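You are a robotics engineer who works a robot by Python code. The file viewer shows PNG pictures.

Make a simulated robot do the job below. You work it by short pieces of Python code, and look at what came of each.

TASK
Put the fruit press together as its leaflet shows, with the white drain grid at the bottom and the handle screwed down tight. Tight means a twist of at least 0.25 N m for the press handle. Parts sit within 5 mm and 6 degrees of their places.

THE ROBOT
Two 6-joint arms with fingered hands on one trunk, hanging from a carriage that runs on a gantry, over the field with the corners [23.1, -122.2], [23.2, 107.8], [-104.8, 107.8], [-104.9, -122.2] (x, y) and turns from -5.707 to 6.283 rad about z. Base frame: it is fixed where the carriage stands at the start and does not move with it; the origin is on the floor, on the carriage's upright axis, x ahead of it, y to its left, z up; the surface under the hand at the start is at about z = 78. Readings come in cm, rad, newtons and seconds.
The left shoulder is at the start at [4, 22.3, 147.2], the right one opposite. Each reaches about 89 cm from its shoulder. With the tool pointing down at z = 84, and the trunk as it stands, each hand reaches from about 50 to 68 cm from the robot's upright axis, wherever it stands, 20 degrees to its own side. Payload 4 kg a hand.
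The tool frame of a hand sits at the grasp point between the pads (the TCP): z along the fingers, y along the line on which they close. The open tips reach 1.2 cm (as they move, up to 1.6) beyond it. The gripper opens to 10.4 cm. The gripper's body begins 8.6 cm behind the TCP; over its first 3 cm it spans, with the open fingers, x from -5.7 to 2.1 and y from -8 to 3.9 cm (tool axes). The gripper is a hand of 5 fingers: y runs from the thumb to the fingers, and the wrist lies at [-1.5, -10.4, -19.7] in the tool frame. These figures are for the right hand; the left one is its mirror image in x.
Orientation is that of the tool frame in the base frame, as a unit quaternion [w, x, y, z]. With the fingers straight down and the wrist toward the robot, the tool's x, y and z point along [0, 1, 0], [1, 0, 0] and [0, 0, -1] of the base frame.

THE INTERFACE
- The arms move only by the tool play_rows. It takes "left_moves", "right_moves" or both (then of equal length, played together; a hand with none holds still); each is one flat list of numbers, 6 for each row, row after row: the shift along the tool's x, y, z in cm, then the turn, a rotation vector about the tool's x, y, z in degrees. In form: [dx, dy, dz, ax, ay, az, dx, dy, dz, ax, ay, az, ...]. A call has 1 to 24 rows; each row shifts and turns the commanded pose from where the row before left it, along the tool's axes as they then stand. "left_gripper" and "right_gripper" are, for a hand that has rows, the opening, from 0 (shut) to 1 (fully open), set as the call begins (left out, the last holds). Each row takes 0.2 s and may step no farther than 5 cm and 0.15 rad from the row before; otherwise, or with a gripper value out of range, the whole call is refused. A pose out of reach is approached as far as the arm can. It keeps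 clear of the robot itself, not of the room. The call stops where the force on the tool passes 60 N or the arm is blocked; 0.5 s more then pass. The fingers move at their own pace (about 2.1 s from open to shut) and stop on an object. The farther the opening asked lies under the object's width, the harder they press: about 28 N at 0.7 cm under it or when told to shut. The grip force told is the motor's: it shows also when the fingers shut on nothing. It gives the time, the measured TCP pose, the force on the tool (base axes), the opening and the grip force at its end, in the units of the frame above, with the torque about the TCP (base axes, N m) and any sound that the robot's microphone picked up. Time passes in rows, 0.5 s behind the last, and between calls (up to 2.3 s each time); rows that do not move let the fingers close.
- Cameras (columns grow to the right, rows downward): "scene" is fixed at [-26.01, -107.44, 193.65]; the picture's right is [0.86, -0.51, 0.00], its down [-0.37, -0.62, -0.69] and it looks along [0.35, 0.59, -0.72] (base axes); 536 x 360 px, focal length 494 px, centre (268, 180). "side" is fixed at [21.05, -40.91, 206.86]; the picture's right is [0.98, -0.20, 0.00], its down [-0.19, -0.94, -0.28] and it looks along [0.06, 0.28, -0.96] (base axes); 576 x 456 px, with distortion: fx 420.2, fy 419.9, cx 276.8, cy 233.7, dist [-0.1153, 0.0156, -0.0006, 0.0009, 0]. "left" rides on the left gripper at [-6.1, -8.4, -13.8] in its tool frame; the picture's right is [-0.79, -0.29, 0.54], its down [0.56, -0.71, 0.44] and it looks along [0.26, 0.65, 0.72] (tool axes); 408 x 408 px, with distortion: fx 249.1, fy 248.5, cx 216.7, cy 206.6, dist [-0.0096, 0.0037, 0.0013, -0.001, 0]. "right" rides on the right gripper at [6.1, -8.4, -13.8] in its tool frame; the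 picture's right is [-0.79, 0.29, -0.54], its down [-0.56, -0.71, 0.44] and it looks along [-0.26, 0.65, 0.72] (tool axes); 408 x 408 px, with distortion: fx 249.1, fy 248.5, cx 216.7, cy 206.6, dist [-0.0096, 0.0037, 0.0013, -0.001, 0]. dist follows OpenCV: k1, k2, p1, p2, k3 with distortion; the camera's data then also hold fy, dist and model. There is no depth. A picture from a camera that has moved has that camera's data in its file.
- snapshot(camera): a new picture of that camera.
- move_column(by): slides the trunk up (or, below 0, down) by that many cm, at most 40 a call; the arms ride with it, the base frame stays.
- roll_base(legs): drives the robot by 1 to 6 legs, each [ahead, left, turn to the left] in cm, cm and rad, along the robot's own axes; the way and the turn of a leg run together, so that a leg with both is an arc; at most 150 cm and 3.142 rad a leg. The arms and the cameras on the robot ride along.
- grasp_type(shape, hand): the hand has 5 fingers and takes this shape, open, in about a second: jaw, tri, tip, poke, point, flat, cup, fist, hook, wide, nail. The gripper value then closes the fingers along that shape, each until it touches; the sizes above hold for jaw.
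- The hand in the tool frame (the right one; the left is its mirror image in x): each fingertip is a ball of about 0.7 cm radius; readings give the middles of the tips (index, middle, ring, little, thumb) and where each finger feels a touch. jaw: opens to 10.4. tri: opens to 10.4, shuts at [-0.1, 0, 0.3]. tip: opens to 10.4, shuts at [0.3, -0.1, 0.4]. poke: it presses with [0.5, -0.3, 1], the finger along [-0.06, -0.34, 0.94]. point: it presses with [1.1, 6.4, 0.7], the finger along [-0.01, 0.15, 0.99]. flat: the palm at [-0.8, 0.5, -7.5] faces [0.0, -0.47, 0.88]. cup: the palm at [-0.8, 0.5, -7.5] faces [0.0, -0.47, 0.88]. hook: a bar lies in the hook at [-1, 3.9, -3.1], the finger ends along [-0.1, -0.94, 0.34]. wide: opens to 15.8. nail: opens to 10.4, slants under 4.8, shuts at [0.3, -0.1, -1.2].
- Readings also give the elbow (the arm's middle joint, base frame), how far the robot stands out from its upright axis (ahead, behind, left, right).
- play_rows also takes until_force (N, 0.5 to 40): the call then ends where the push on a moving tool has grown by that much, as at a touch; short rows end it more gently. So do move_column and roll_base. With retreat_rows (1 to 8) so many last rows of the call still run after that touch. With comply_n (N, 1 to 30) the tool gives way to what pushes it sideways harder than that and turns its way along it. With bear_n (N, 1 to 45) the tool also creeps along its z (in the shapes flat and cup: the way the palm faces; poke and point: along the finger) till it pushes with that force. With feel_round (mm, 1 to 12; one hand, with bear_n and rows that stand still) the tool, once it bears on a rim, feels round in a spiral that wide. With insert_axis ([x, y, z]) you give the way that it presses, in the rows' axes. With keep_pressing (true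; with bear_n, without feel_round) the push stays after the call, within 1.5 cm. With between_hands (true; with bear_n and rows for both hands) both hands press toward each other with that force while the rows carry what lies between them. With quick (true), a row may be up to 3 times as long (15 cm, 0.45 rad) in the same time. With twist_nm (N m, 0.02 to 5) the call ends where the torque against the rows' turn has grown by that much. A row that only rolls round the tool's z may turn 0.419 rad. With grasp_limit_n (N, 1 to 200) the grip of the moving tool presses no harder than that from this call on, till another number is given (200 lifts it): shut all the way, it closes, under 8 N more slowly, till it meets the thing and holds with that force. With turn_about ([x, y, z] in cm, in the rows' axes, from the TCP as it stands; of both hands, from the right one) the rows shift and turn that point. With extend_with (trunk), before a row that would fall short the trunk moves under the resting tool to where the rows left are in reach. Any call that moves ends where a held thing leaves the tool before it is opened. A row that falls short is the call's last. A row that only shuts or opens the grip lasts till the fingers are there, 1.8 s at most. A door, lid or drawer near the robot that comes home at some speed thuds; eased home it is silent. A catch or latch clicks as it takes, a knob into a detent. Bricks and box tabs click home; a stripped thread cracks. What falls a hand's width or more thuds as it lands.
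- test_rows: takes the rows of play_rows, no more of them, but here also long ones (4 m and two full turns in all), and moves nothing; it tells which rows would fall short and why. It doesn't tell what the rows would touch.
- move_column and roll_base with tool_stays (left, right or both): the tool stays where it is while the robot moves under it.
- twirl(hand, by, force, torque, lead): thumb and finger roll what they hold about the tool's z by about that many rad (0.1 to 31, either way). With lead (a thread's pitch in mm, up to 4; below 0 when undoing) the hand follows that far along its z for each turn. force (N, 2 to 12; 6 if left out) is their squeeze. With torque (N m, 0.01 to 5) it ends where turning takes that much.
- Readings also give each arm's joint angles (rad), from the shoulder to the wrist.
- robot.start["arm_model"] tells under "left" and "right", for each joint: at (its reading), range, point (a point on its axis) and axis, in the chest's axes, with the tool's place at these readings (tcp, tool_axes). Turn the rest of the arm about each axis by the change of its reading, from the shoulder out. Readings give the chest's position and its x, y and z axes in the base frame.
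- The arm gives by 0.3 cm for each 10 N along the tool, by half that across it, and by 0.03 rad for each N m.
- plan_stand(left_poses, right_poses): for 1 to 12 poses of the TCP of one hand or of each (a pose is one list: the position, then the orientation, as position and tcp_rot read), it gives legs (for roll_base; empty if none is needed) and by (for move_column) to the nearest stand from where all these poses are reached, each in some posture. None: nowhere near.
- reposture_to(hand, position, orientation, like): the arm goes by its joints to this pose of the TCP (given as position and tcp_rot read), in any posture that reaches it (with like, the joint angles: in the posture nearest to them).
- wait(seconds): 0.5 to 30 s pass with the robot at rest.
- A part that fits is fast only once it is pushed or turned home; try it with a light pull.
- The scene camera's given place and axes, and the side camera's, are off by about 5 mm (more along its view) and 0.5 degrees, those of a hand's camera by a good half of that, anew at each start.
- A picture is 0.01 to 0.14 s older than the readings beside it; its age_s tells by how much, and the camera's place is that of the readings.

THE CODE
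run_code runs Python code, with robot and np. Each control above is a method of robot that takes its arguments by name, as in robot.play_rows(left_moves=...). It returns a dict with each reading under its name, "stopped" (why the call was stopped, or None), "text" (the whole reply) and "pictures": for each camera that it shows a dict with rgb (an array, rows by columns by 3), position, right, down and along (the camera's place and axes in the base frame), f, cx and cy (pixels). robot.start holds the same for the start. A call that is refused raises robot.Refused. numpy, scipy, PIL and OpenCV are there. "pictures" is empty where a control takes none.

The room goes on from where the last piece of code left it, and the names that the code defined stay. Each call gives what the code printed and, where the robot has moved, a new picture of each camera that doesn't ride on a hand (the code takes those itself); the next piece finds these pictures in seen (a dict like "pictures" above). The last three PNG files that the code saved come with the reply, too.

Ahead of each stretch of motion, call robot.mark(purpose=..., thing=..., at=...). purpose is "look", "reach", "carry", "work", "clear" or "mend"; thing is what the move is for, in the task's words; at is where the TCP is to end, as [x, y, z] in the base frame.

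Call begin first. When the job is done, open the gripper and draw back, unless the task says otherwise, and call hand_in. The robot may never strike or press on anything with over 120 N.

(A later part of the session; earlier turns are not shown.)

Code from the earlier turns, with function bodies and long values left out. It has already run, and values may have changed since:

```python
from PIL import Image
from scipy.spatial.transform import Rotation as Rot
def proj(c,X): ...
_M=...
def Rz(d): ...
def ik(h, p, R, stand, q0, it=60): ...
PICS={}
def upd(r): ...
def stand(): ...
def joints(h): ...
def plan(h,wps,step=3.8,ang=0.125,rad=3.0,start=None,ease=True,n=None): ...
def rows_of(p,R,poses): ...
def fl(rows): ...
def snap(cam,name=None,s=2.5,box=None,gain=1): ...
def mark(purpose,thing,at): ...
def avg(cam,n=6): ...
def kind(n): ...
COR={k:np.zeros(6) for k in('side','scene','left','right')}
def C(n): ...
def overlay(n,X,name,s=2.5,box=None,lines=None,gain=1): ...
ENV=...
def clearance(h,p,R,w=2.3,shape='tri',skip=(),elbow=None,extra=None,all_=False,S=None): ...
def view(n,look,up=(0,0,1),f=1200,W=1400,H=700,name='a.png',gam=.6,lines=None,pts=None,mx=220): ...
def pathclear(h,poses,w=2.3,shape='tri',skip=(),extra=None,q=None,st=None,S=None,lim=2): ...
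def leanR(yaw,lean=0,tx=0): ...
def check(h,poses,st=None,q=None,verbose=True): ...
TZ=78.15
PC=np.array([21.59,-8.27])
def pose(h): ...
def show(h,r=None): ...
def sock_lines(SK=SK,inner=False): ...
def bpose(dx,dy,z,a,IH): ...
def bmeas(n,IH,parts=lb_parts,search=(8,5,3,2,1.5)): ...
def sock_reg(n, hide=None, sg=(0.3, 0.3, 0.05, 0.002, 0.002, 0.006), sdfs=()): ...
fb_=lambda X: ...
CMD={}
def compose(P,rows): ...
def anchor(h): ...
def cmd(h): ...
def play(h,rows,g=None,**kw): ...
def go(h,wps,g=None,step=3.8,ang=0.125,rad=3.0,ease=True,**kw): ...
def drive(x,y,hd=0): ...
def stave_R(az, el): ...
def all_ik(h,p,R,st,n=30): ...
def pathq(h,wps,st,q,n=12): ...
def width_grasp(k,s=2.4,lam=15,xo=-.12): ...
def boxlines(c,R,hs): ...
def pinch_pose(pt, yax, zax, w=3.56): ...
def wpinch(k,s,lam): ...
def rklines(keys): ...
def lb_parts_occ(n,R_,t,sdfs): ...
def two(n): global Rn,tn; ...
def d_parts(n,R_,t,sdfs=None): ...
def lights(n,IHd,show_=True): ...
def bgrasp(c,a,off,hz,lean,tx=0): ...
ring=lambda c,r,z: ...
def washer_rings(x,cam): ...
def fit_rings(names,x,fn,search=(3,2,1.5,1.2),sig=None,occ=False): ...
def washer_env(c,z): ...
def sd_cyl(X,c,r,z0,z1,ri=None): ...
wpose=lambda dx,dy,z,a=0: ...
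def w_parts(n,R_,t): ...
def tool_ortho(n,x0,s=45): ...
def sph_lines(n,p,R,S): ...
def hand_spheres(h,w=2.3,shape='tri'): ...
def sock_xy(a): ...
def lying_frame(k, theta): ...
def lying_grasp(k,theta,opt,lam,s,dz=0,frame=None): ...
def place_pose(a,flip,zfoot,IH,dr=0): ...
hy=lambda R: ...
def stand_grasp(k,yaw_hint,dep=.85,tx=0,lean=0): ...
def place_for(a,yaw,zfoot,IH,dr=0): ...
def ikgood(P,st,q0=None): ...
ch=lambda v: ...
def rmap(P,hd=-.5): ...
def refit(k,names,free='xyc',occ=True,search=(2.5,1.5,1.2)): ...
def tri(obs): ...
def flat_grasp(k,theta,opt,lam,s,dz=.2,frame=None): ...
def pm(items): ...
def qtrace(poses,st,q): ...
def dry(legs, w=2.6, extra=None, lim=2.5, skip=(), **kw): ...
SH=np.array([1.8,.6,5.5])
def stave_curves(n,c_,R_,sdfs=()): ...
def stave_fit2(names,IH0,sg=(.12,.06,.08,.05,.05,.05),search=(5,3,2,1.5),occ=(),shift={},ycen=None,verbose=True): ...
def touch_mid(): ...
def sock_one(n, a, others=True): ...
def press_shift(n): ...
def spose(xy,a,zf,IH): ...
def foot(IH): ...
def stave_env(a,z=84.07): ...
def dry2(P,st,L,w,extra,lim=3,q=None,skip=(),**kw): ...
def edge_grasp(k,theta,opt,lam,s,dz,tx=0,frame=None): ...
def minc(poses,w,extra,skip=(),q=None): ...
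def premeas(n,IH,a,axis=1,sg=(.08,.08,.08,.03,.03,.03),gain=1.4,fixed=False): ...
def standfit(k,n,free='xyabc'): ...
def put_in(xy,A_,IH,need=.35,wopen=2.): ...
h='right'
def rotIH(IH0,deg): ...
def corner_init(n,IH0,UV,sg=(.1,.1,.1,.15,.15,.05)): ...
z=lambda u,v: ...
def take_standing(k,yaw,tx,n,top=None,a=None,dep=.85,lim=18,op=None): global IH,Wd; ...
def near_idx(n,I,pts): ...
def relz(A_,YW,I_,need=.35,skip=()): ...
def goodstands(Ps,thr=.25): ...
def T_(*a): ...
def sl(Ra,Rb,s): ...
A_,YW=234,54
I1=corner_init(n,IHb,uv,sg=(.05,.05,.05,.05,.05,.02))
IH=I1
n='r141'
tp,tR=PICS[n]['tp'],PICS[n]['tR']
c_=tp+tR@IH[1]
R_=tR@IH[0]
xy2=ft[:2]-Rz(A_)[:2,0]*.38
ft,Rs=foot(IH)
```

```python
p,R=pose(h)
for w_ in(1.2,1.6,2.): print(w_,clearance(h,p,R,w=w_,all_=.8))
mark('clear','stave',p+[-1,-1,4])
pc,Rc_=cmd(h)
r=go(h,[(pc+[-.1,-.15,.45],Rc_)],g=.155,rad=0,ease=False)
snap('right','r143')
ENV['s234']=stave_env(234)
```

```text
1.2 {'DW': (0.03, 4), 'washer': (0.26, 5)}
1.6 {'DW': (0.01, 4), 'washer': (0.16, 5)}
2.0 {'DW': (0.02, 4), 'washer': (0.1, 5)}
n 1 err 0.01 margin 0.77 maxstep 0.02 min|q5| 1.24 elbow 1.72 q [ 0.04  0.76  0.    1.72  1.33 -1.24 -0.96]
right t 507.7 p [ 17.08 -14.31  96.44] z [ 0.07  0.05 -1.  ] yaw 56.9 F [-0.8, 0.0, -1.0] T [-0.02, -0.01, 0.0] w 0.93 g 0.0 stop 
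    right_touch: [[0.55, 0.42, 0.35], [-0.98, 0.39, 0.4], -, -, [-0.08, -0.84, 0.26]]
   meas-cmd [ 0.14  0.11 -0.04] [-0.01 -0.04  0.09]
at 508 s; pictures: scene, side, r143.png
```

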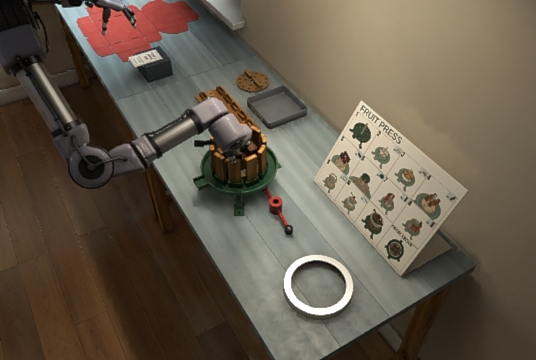

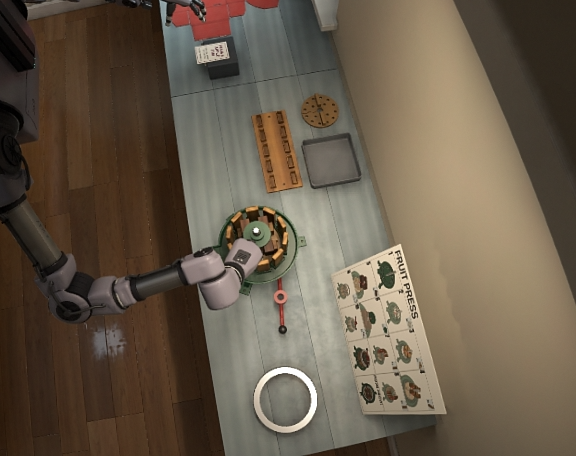

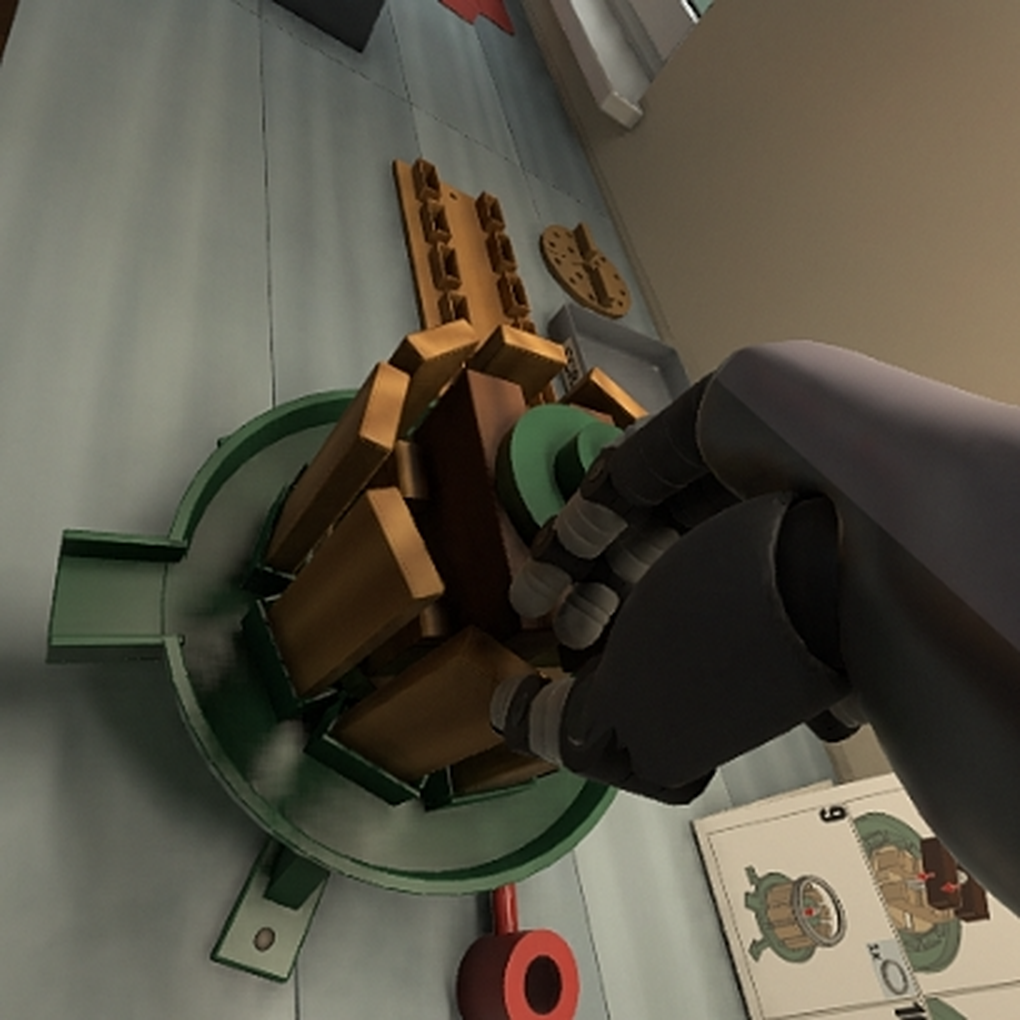

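```python
HC=np.array([21.2,-53.7,80])
o=[]
for n in PICS:
    if kind(n)=='right':
        try:
            c=C(n);Y=(HC-c['position']);d=np.linalg.norm(Y)
            if Y@np.array(c['along'])<0: continue
            u=proj(c,HC[None])[0]
            if 10<u[0]<398 and 10<u[1]<398: o.append((round(float(d)),n,u.round().tolist(),round(float(np.degrees(np.arcsin(-Y[2]/d))))))
        except Exception as e: pass
print(sorted(o)[:40])
```

```text
[(31, 'r6a', [360.0, 282.0], 27), (32, 'r4', [260.0, 362.0], 48), (32, 'r5', [353.0, 284.0], 28), (33, 'r6', [324.0, 294.0], 34), (41, 'r2', [207.0, 383.0], 64), (50, 'r88', [337.0, 126.0], 17), (51, 'r87', [316.0, 142.0], 22), (56, 'r131', [275.0, 164.0], 31), (56, 'r132', [275.0, 164.0], 31), (57, 'r130', [261.0, 173.0], 33), (57, 'r75', [250.0, 102.0], 26), (57, 'r76', [249.0, 102.0], 26), (58, 'r136', [319.0, 238.0], 31), (58, 'r137', [319.0, 238.0], 31), (58, 'r74', [242.0, 114.0], 28), (59, 'r127', [386.0, 377.0], 29), (59, 'r135', [311.0, 235.0], 33), (59, 'r60', [233.0, 84.0], 24), (59, 'r61', [245.0, 89.0], 22), (61, 'r126', [361.0, 367.0], 32), (62, 'r65', [251.0, 92.0], 23), (62, 'r66', [251.0, 92.0], 23), (63, 'r63', [243.0, 93.0], 25), (63, 'r64', [243.0, 93.0], 25), (64, 'r90', [325.0, 216.0], 29), (65, 'r117', [363.0, 320.0], 27), (65, 'r118', [362.0, 320.0], 27), (66, 'r116', [356.0, 321.0], 28), (67, 'r115', [340.0, 303.0], 27), (67, 'r89', [304.0, 224.0], 33), (69, 'r95', [87.0, 219.0], 9), (69, 'r96', [96.0, 225.0], 7), (69, 'r97', [96.0, 225.0], 7), (70, 'r111', [228.0, 126.0], 24), (70, 'r112', [228.0, 126.0], 24), (70, 'r94', [97.0, 202.0], 9), (71, 'r110', [216.0, 128.0], 25), (71, 'r36', [276.0, 74.0], 18), (72, 'r35', [263.0, 78.0], 20), (74, 'r120', [298.0, 146.0], 17)]
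at 508 s; pictures: none, as the robot has not moved
```

```python
vs=[view(n,HC,f=f_,W=1000,H=700,name=None) for n,f_ in[('r4',1300),('r6',1300),('r2',1700),('r87',2200),('r88',2200),('r5',1300)]]
for i,nm in enumerate(('a.png','b.png','c.png')):
    I=Image.new('RGB',(2000,700));I.paste(vs[2*i]['img'],(0,0));I.paste(vs[2*i+1]['img'],(1000,0));I.save(nm)
```

```text
at 508 s; pictures: a.png, b.png, c.png
```

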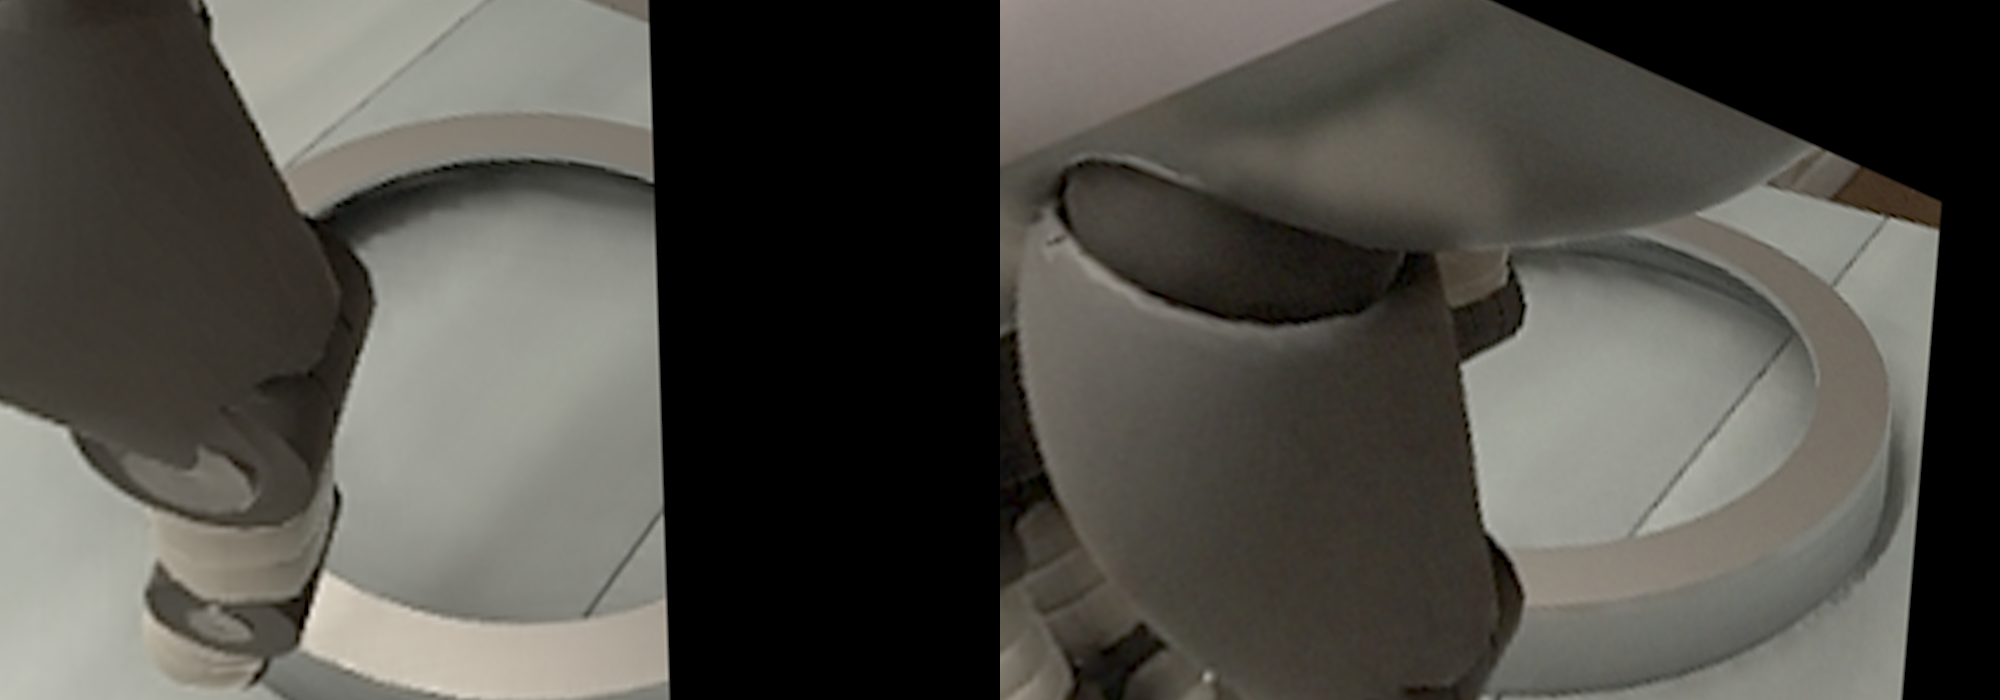

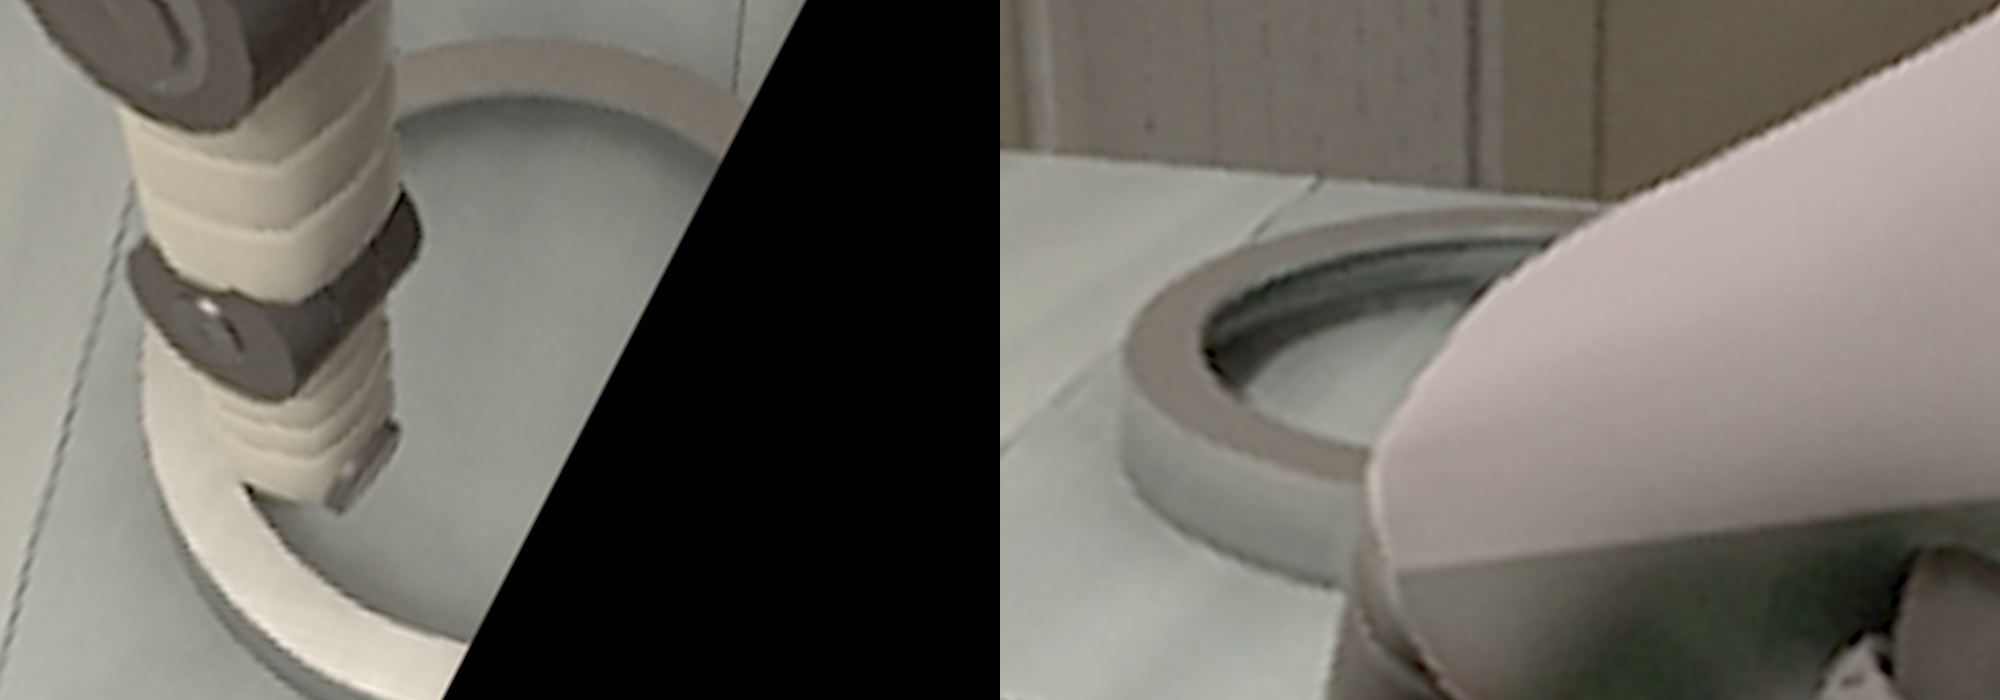

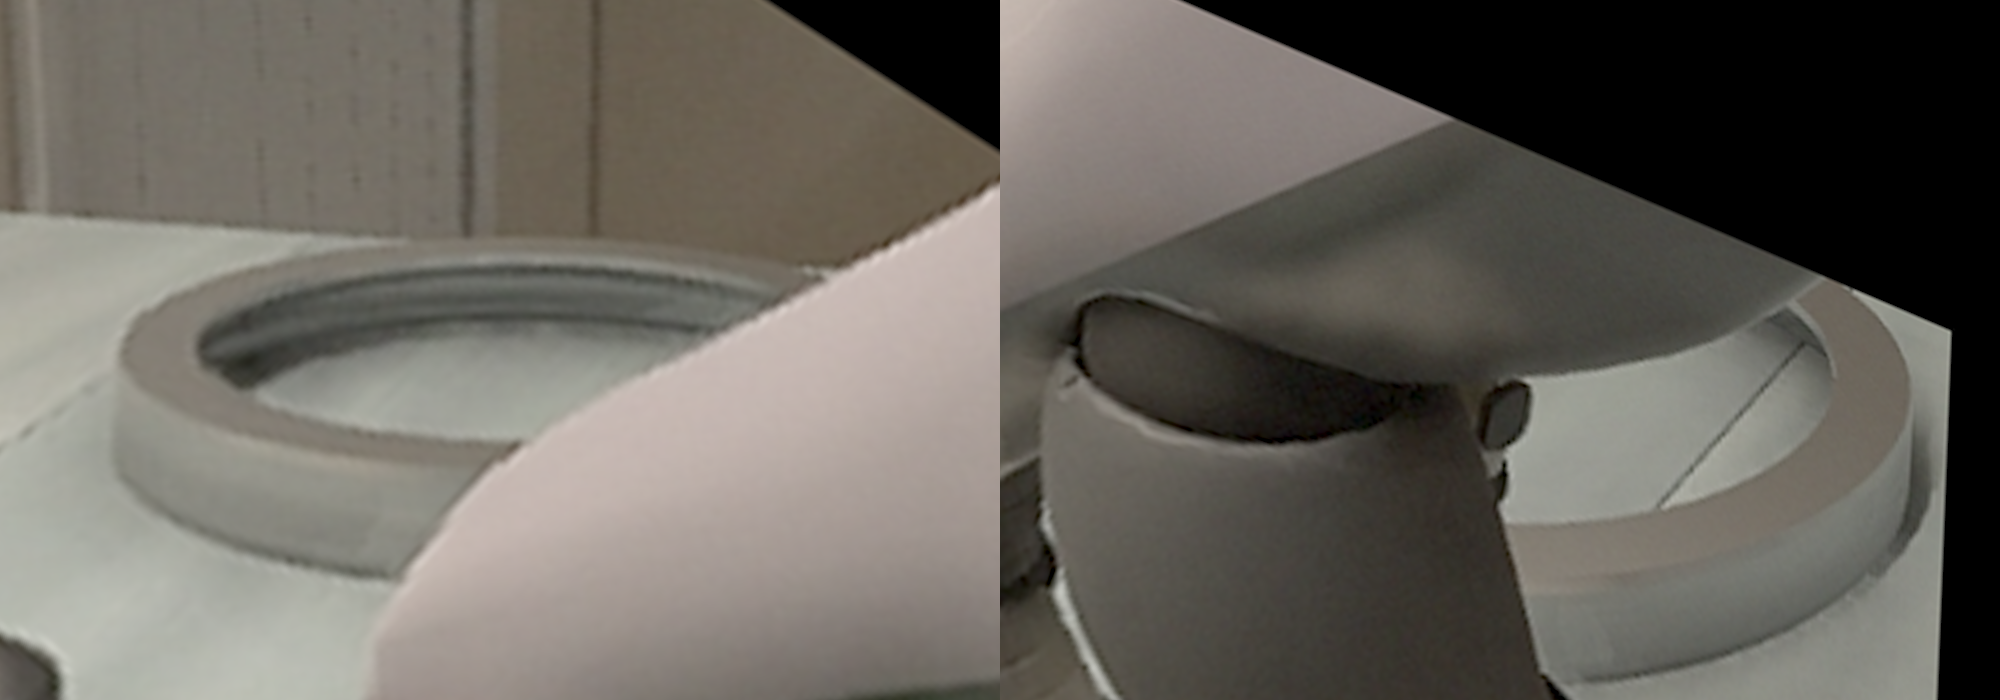

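```python
def hoopfn(x,cam):
    cx,cy,zt,ro,ri,zb=x;a0=np.arctan2(cam[1]-cy,cam[0]-cx);A=np.linspace(0,2*np.pi,120,endpoint=False);B=a0+np.linspace(-1.1,1.1,40)
    f=lambda r,z,A:np.c_[cx+r*np.cos(A),cy+r*np.sin(A),np.full(len(A),z)]
    return [f(ro,zt,A),f(ri,zt,A),f(ro,zb,B)]
PICS['SDh']=avg('side',8);PICS['SCh']=avg('scene',8)
x=fit_rings(['r4','r5','r6','r6a','r2'],[21.2,-53.7,80.7,9.4,7.4,78.1],hoopfn,search=(6,4,2.5,1.5),occ=True)
x2=fit_rings(['r4','r5','r6','r87','r88','r74','r112','r126','r117','SDh','SCh'],x,hoopfn,search=(4,2.5,1.5),occ=True)
view('r6',HC,f=1300,W=1000,H=700,name='a.png',lines=hoopfn(x,C('r6')['position']))
view('r88',HC,f=2200,W=1000,H=700,name='b.png',lines=hoopfn(x2,C('r88')['position']))
view('SCh',HC,f=5000,W=1000,H=700,name='c.png',lines=hoopfn(x2,C('SCh')['position']),gam=1,mx=255)
```

```text
[ 20.64 -53.74  80.25   9.1    7.35  77.4 ] n 248 med 0.37
[ 20.67 -53.74  80.41   9.11   7.29  77.98] n 1558 med 0.25
at 508 s; pictures: a.png, b.png, c.png
```

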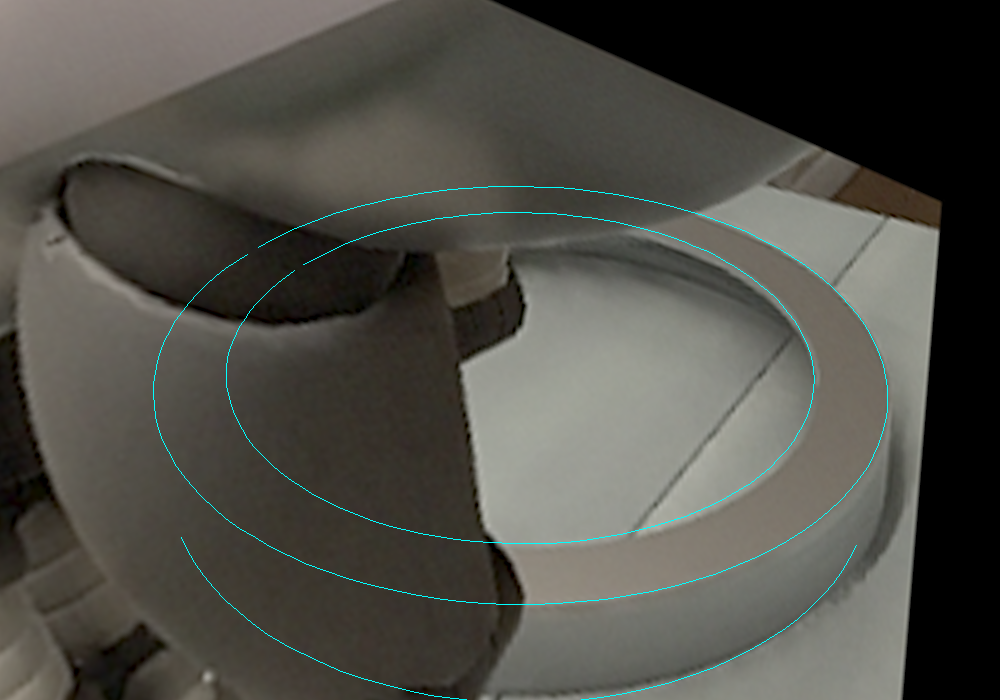

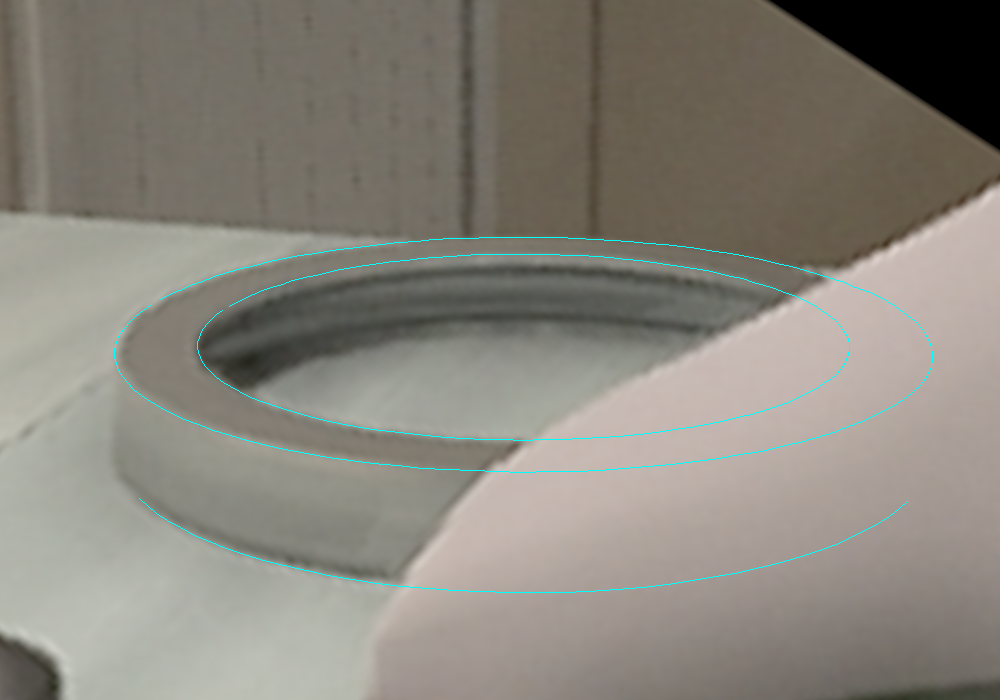

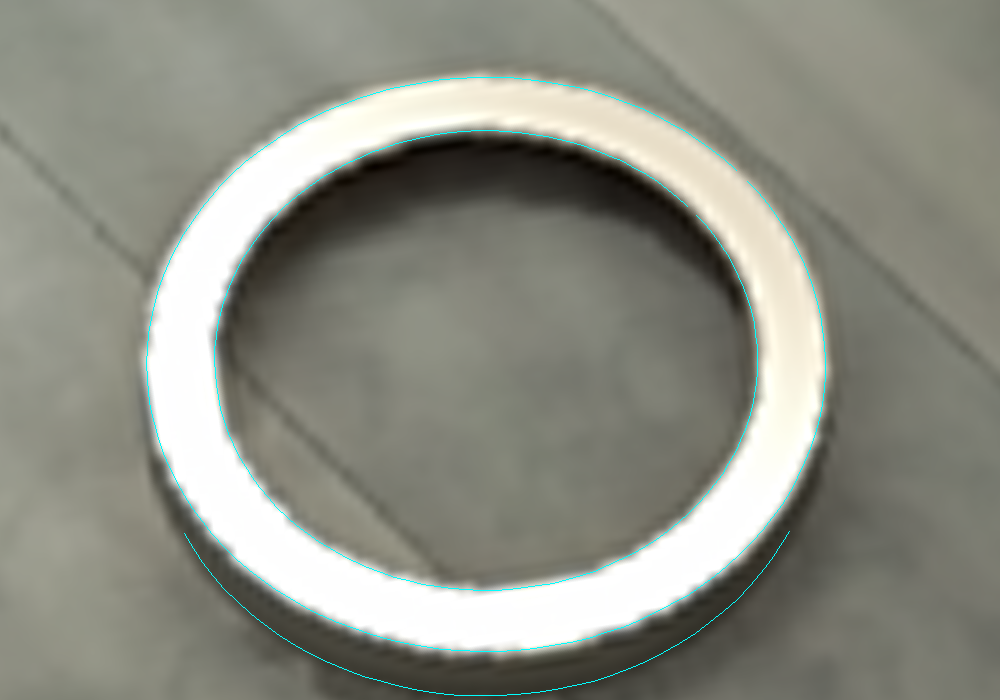

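```python
HC=np.array([20.67,-53.74,80.41]);ENV['hoop']=lambda X:sd_cyl(X,[20.67,-53.74],9.12,TZ,80.41,7.3)
print(_M['right']['rg'],_M['left']['rg'],joints('left'),pose('left'))
for yaw in (90,):
  for tx in (-20,-10):
    print('yaw',yaw,'tx',tx)
    for dz in (-38,-44,-50,-56,-61,-66):
        row=[]
        for X in (30,36,42,48,54,60):
            P=(np.array([X,-8.2,141+dz]),leanR(yaw,0,tx));best=None
            for q0 in ([0,.4,0,1.5,1.3,-1.5,-1.5],[.3,0,0,1.5,1.3,-1.5,-1.5]):
                q,e,m,el=ik(h,*P,(0,0,141,0),np.array(q0,float),60)
                if e<.1 and (best is None or m>best[0]): best=(m,q)
            row.append('   --   ' if best is None else '%.2f/%+.2f'%(best[0],best[1][1]))
        print(dz,row)
```

```text
[[-1.15  2.97]
 [-0.4   2.57]
 [ 0.    0.  ]
 [ 0.03  2.51]
 [-2.86  2.86]
 [-2.01  2.01]
 [-3.    3.  ]] [[-1.15  2.97]
 [-0.4   2.57]
 [ 0.    0.  ]
 [ 0.03  2.51]
 [-2.86  2.86]
 [-2.01  2.01]
 [-3.    3.  ]] [-0.37  0.84  0.    2.08  0.5  -0.96  0.46] (array([11.83, 67.98, 98.11]), array([[-0.,  1., -0.],
       [ 1.,  0., -0.],
       [-0., -0., -1.]]))
yaw 90 tx -20
-38 ['0.09/-0.03', '0.10/-0.02', '0.12/-0.02', '0.15/-0.02', '0.21/-0.02', '0.30/-0.02']
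-44 ['0.19/-0.04', '0.19/-0.03', '0.21/-0.03', '0.25/-0.02', '0.31/-0.02', '0.38/-0.02']
-50 ['0.29/-0.04', '0.30/-0.03', '0.31/-0.03', '0.35/-0.02', '0.38/-0.02', '   --   ']
-56 ['0.37/-0.03', '0.37/-0.03', '0.38/-0.02', '0.38/-0.02', '0.39/-0.01', '   --   ']
-61 ['0.38/-0.03', '0.38/-0.02', '0.38/-0.02', '0.39/-0.01', '   --   ', '   --   ']
-66 ['0.38/-0.02', '0.38/-0.02', '0.39/-0.01', '   --   ', '   --   ', '   --   ']
yaw 90 tx -10
-38 ['   --   ', '   --   ', '   --   ', '0.03/-0.14', '0.12/-0.11', '0.25/-0.09']
-44 ['0.00/-0.26', '0.04/-0.20', '0.09/-0.16', '0.16/-0.13', '0.25/-0.10', '0.32/-0.08']
-50 ['0.17/-0.21', '0.20/-0.17', '0.24/-0.14', '0.29/-0.11', '0.31/-0.09', '0.33/-0.07']
-56 ['0.24/-0.17', '0.26/-0.14', '0.28/-0.12', '0.30/-0.10', '0.32/-0.08', '   --   ']
-61 ['0.26/-0.14', '0.28/-0.12', '0.30/-0.10', '0.32/-0.09', '   --   ', '   --   ']
-66 ['0.29/-0.11', '0.30/-0.10', '0.32/-0.09', '0.33/-0.07', '   --   ', '   --   ']
at 508 s; pictures: none, as the robot has not moved
```

```python
print([k for k in PICS if kind(k)=='left'])
```

```text
['L0', 'l1', 'l2', 's_now', 'c_now', 'sideNow', 'sceneNow']
at 508 s; pictures: none, as the robot has not moved
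```

```python
HS=('left','right')
def hoop_grasp(hh,c,tx=-15,dz=-.27,rm=8.25):
    # c: centre of the hoop's top face; inner fingertip centres dz under it
    s=1 if hh=='right' else -1;R=leanR(90*s,0,tx);pin=np.array([-.15*s,0,.38]);gap=1.55
    pt=np.array(c,float)+[0,-s*rm,dz]-[0,0,(R@[0,gap,0])[2]];return pt-R@pin,R
def play2(RL,g=None,**kw):
    n=len(RL['left']);nc=int(np.ceil(n/24));P={k:compose(cmd(k),RL[k]) for k in HS}
    for idx in np.array_split(np.arange(n),nc):
        a={k+'_moves':fl(np.asarray(RL[k])[idx]) for k in HS}
        if sum(np.abs(np.asarray(RL[k])[idx]).sum() for k in HS)>6:
            t=robot.test_rows(**a)['text']
            if t.count('every row is in reach')<1 or 'short' in t: raise Exception(t)
        if g is not None: a.update({k+'_gripper':float(g[k] if isinstance(g,dict) else g) for k in HS if not isinstance(g,dict) or k in g})
        r=upd(robot.play_rows(**a,**kw))
        if r['stopped'] or 'out of reach' in r['text']: break
    for k in HS:
        show(k,r);p,R=pose(k);ep=p-P[k][0];er=Rot.from_matrix(R@P[k][1].T).as_rotvec()
        if r['stopped'] or any(x in kw for x in('bear_n','comply_n','turn_about')) or np.linalg.norm(ep)>.7: anchor(k);continue
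        print('   meas-cmd',np.round(ep,2),np.round(np.degrees(er),2));m=len(CMD[k]['obs'])+2;f=max(.3,1/m)*(1 if np.abs(RL[k]).sum()>0 else .3);CMD[k]['obs'].append(ep)
        CMD[k]['P']=(P[k][0]+f*ep,Rot.from_rotvec(f*er).as_matrix()@P[k][1])
    return r
def plan2(W,start=None,**kw):
    start=start or {k:cmd(k) for k in HS};n=max(len(plan(k,W[k],start=start[k],**kw)[0]) for k in HS)
    o={k:plan(k,W[k],start=start[k],n=n,**kw) for k in HS};return {k:o[k][0] for k in HS},{k:o[k][1] for k in HS}
def go2(W,g=None,step=3.8,ang=.125,rad=2,ease=True,**kw):
    RL,PS=plan2(W,step=step,ang=ang,rad=rad,ease=ease)
    for k in HS:
        e,m,q=check(k,PS[k])
        if e>.5: raise Exception('out of reach in my model')
    return play2(RL,g,**kw)
st=stand()
for X,z_ in [(46,80.41),(50,95.4),(52,103.6)]:
    W={k:hoop_grasp(k,[st[0]+X,st[1],z_]) for k in HS}
    a={k+'_moves':fl(rows_of(*pose(k),[(np.r_[st[0]+50,st[1]+(30 if k=='left' else -30),104],leanR(-50 if k=='left' else 70,0,-10)),W[k]])) for k in HS}
    print(X,z_,robot.test_rows(**a)['text'])
    for k in HS: print(k,W[k][0],ik(k,*W[k],st,np.array([0,.3,0,1.5,1.3,-1.5,-1.5]),80)[:3])
for k in HS:
  for dz_ in (0,.5,1,1.5):
    P=hoop_grasp(k,np.r_[PC,95.37+dz_]);print(k,dz_,clearance(k,*P,w=1.4,all_=1.2),clearance(k,*P,w=2.8,all_=.8))
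```

```text
46 80.41 every row is in reach
left fingertips at the last pose, as now bent (base frame): [[15.7, 27.9, 81.2], [17.8, 27.8, 81.2], [19.9, 27.9, 81.6], [22.3, 28.8, 83.2], [16.8, 39.3, 78.3]]
right fingertips at the last pose, as now bent (base frame): [[16.2, 18.2, 80.1], [17.9, 18.2, 80.1], [19.6, 14.5, 86.2], [21.2, 14.1, 86.6], [17.0, 15.0, 79.4]]
left [16.87 33.45 80.11] (array([ 0.34, -0.05,  0.  ,  1.05,  0.87, -1.44, -1.7 ]), 0.0002103920289317521, 0.35087069531812665)
right [16.87 16.75 80.11] (array([ 0.34, -0.05,  0.  ,  1.06,  0.87, -1.44, -1.69]), 0.00019234779954455447, 0.3533129589417362)
50 95.4 every row is in reach
left fingertips at the last pose, as now bent (base frame): [[19.7, 27.9, 96.2], [21.8, 27.8, 96.2], [23.9, 27.9, 96.5], [26.3, 28.8, 98.2], [20.8, 39.3, 93.3]]
right fingertips at the last pose, as now bent (base frame): [[20.1, 18.2, 95.1], [21.8, 18.2, 95.1], [23.5, 14.5, 101.2], [25.1, 14.1, 101.6], [20.9, 15.0, 94.4]]
left [20.87 33.45 95.1 ] (array([ 0.38, -0.06,  0.  ,  1.48,  0.87, -1.74, -1.34]), 7.415449245626889e-05, 0.26343934648721157)
right [20.87 16.75 95.1 ] (array([ 0.38, -0.06,  0.  ,  1.49,  0.87, -1.74, -1.34]), 6.835896172355306e-05, 0.2641369920655372)
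52 103.6 every row is in reach
left fingertips at the last pose, as now bent (base frame): [[21.7, 27.9, 104.4], [23.8, 27.8, 104.4], [25.9, 27.9, 104.7], [28.3, 28.8, 106.4], [22.8, 39.3, 101.5]]
right fingertips at the last pose, as now bent (base frame): [[22.1, 18.2, 103.3], [23.8, 18.2, 103.3], [25.5, 14.5, 109.4], [27.1, 14.1, 109.8], [22.9, 15.0, 102.6]]
left [ 22.87  33.45 103.3 ] (array([ 0.47, -0.06,  0.  ,  1.6 ,  0.91, -1.87, -1.16]), 0.0004327610121073164, 0.13341508535214852)
right [ 22.87  16.75 103.3 ] (array([ 0.47, -0.06,  0.  ,  1.6 ,  0.91, -1.87, -1.16]), 0.000415436104619131, 0.1342680895154411)
left 0 {'DE': (0.55, 5), 'DW': (0.78, 1), 'washer': (1.0, 5), 's90': (-0.33, 4)} {'DE': (0.46, 4), 'DW': (0.33, 0), 'washer': (0.5, 5), 's90': (0.35, 4)}
left 0.5 {'DE': (1.01, 5), 'DW': (1.06, 0), 'washer': (1.15, 5), 's90': (-0.12, 4)} {'DE': (0.66, 4), 'DW': (0.56, 0), 's90': (0.52, 4)}
left 1 {'s90': (0.31, 4)} {}
left 1.5 {'s90': (0.58, 20)} {}
right 0 {'DE': (0.54, 5), 'DW': (0.83, 1), 'washer': (1.0, 5), 's270': (-0.33, 0)} {'DE': (0.39, 4), 'DW': (0.42, 0), 'washer': (0.5, 5), 's270': (0.35, 0)}
right 0.5 {'DE': (1.0, 5), 'DW': (1.15, 0), 'washer': (1.15, 5), 's270': (-0.12, 0)} {'DE': (0.6, 4), 'DW': (0.63, 0), 's270': (0.52, 0)}
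right 1 {'s270': (0.31, 0)} {}
right 1.5 {'s270': (0.58, 20)} {}
at 508 s; pictures: scene, side
```

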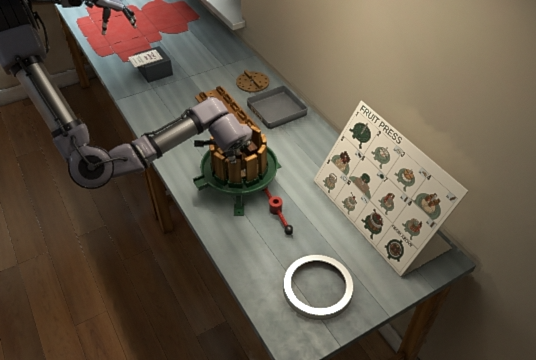

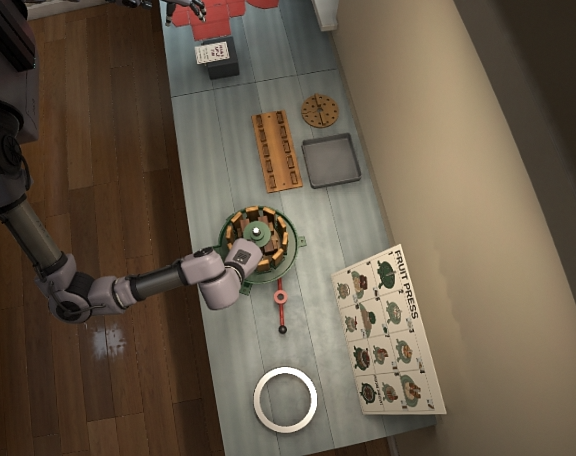

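```python
st=stand();SP=(-25.5,-53.7);off=np.r_[SP[0]-st[0],SP[1]-st[1],0]
pr,Rr=cmd('right');pl,Rl=cmd('left')
W1={'right':[(pr+[-.3,-.4,3],Rr),(pr+[-.5,-.5,6],leanR(62,0,-8))],'left':[(pl+[1,-2,3.5],leanR(-10,0,-2)),(np.r_[st[0]+46,st[1]+35,104.5],leanR(-35,0,-8))]}
G={k:hoop_grasp(k,HC) for k in HS};PRE={k:(G[k][0]+[0,0,3.5],G[k][1]) for k in HS}
W2={'right':[(np.r_[20.5,-72,94],leanR(80,0,-13)),(PRE['right'][0]+[0,-1,3],G['right'][1]),PRE['right']],'left':[(np.r_[20.5,-33,98],leanR(-70,0,-13)),(PRE['left'][0]+[0,1,3],G['left'][1]),PRE['left']]}
def dry_two(W,start,st,Q,w=2.,extra=None,lim=3,**kw):
    RL,PS=plan2(W,start=start,**{**dict(rad=2),**kw});Q2={}
    for k in HS:
        print(k,len(RL[k]),end=' ');pathclear(k,PS[k],w=w,q=Q[k],st=st,lim=lim,extra=extra if k=='right' else None);q=Q[k];o=[]
        for P in PS[k]: q,e,m,el=ik(k,*P,st,q);o.append(np.r_[q,e,m])
        o=np.array(o);print('   e %.2f m %.2f'%(o[:,7].max(),o[:,8].min()),o[:,:7].min(0),o[:,:7].max(0));Q2[k]=q
    return {k:PS[k][-1] for k in HS},Q2
E1_,Q1=dry_two(W1,{k:cmd(k) for k in HS},st,{k:joints(k) for k in HS},w=3.3)
for k in HS:
    el=ik(k,*E1_[k],st,Q1[k])[3];print(k,'drive',min(clearance(k,E1_[k][0]+off*s,E1_[k][1],3.3,elbow=el+off*s) for s in np.linspace(0,1,80)))
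E2_,Q2=dry_two(W2,{k:(E1_[k][0]+off,E1_[k][1]) for k in HS},(*SP,st[2],0),Q1,w=3.3)
for k in HS: print(k,G[k][0],clearance(k,*G[k],w=3.3,all_=1.5))
```

```text
left 7 clear {}
   e 0.00 m 0.37 [-0.37  0.83  0.    2.1   0.55 -1.06 -0.24] [-0.1   0.95  0.    2.15  1.04 -0.92  0.43]
right 7 clear {'spindle': (1.0, 'sph6', 'row0'), 'DW': (1.17, 'sph0', 'row0'), 'washer': (1.13, 'sph4', 'row0'), 's198': (2.23, 'sph0', 'row0'), 's270': (2.47, 'sph4', 'row0'), 's234': (1.35, 'sph20', 'row0')}
   e 0.00 m 0.73 [ 0.03  0.77  0.    1.73  1.34 -1.28 -0.97] [ 0.07  0.92  0.    1.77  1.57 -1.23 -0.91]
left drive (3.9737330217787257, 'spindle')
right drive (4.380381861283506, 'spindle')
left 12 clear {'hoop': (1.87, 'sph20', 'row11')}
   e 0.00 m 0.35 [-0.08 -0.06  0.    1.23  0.86 -1.62 -1.59] [ 0.3   0.78  0.    2.09  1.11 -1.1  -0.33]
right 12 clear {'hoop': (1.87, 'sph20', 'row11')}
   e 0.00 m 0.35 [ 0.08 -0.05  0.    1.23  0.86 -1.64 -1.59] [ 0.3   0.85  0.    1.8   1.52 -1.31 -0.97]
left [ 20.52 -45.39  80.11] {'table': (0.21, 20), 'hoop': (0.51, 0)}
right [ 20.52 -62.09  80.11] {'table': (0.21, 20), 'hoop': (0.51, 0)}
at 508 s; pictures: none, as the robot has not moved
```

```python
G={k:hoop_grasp(k,HC,tx=-12) for k in HS};PRE={k:(G[k][0]+[0,0,3.5],G[k][1]) for k in HS}
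mark('reach','hoop',G['right'][0])
go2(W1)
snap('right','r144')
r=upd(robot.grasp_type(shape='tri',hand='left'))
drive(*SP)
snap('left','l3')
print(pose('left'),pose('right'))
```

```text
n 7 err 0.00 margin 0.37 maxstep 0.16 min|q5| 0.92 elbow 2.10 q [-0.1   0.83  0.    2.1   1.04 -1.06 -0.24]
n 7 err 0.00 margin 0.73 maxstep 0.06 min|q5| 1.23 elbow 1.73 q [ 0.07  0.92  0.    1.76  1.57 -1.28 -0.97]
left t 510.1 p [ 17.08  60.15 104.45] z [ 0.12 -0.08 -0.99] yaw -35.1 F [0.2, -0.3, 0.3] T [-0.01, -0.01, 0.01] w 10.4 g 0.1 stop 
   meas-cmd [ 0.06  0.05 -0.05] [ 0.05 -0.26 -0.04]
right t 510.1 p [ 16.41 -14.9  102.43] z [ 0.07  0.12 -0.99] yaw 62.0 F [0.5, -0.6, -0.4] T [-0.01, -0.04, -0.01] w 1.71 g 0.0 stop 
   meas-cmd [-0.08 -0.02 -0.04] [-0.09 -0.05  0.  ]
stand (-26.15, -54.52, 141.16, -0.7391484677193912) None
(array([ 20.46, -20.19, 104.51]), array([[ 0.58,  0.8 ,  0.12],
       [ 0.81, -0.58, -0.08],
       [ 0.  ,  0.14, -0.99]])) (array([ 18.6 , -95.19, 102.52]), array([[-0.88,  0.48,  0.06],
       [ 0.48,  0.87,  0.12],
       [ 0.  ,  0.14, -0.99]]))
at 516 s; pictures: scene, side, r144.png, l3.png
```

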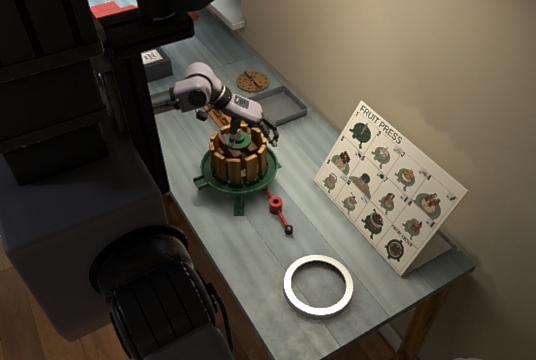

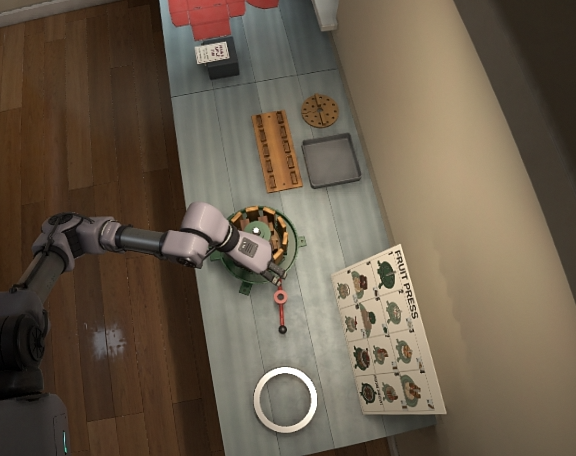

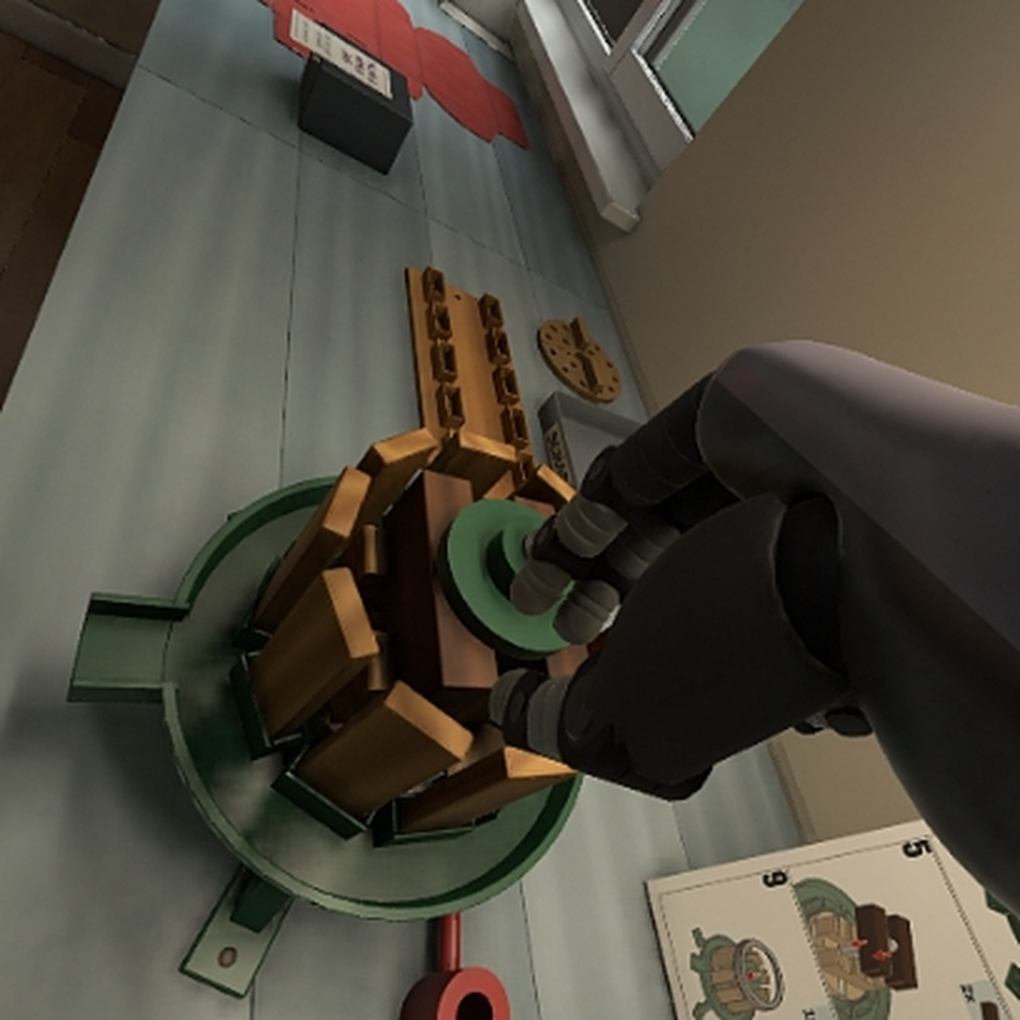

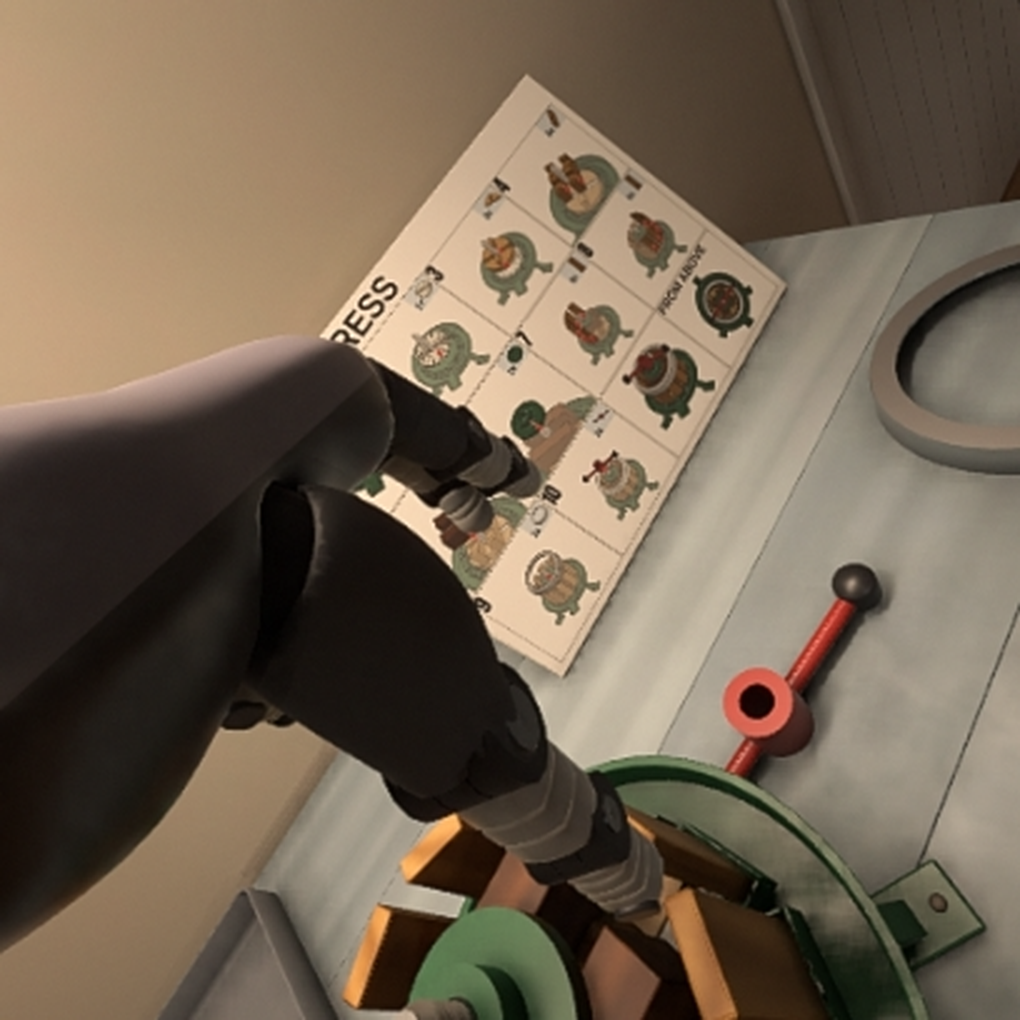

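```python
W2={'right':[(np.r_[20.3,-72,94],leanR(80,0,-11)),(PRE['right'][0]+[0,-1,3],G['right'][1]),PRE['right']],'left':[(np.r_[20.5,-35,97],leanR(-72,0,-11)),(PRE['left'][0]+[0,1,3],G['left'][1]),PRE['left']]}
E2_,Q2=dry_two(W2,{k:cmd(k) for k in HS},stand(),{k:joints(k) for k in HS},w=6,lim=4)
go2(W2,g=.33)
snap('right','r145');snap('left','l4')
PICS['SDh2']=avg('side',12);PICS['SCh2']=avg('scene',8)
print(COR)
```

```text
left 12 clear {'hoop': (2.72, 'sph20', 'row11'), 'table': (3.63, 'sph20', 'row11')}
   e 0.00 m 0.35 [-0.07 -0.05  0.    1.25  0.81 -1.62 -1.57] [ 0.3   0.76  0.    2.09  1.07 -1.11 -0.33]
right 12 clear {'hoop': (2.72, 'sph20', 'row11'), 'table': (3.63, 'sph20', 'row11')}
   e 0.00 m 0.29 [ 0.08 -0.11  0.    1.21  0.75 -1.67 -1.58] [ 0.32  0.86  0.    1.8   1.52 -1.32 -0.97]
n 12 err 0.00 margin 0.35 maxstep 0.15 min|q5| 1.11 elbow 1.25 q [ 0.3  -0.05  0.    1.25  0.81 -1.53 -1.57]
n 12 err 0.00 margin 0.29 maxstep 0.13 min|q5| 1.32 elbow 1.21 q [ 0.32 -0.11  0.    1.21  0.75 -1.53 -1.58]
left t 518.4 p [ 20.71 -45.47  83.65] z [-0.   -0.21 -0.98] yaw -89.9 F [1.2, -0.8, 0.2] T [-0.01, 0.01, 0.02] w 3.6 g 0.1 stop 
   meas-cmd [ 0.19 -0.06 -0.04] [0.12 0.15 0.1 ]
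right t 518.4 p [ 20.75 -62.07  83.78] z [ 0.    0.21 -0.98] yaw 89.9 F [-0.2, 0.0, -0.6] T [0.0, 0.0, 0.02] w 3.34 g 0.0 stop 
   meas-cmd [ 0.23 -0.    0.09] [ 0.09  0.   -0.08]
{'side': array([ 0.  ,  0.  ,  0.  , -0.14,  0.07, -0.11]), 'scene': array([-0.  ,  0.  , -0.  ,  0.31,  0.17, -0.67]), 'left': array([-0.  , -0.  , -0.  ,  0.06,  0.32, -0.27]), 'right': array([ 0.  , -0.  ,  0.  , -0.19,  0.05, -0.1 ])}
at 518 s; pictures: scene, side, r145.png, l4.png
```

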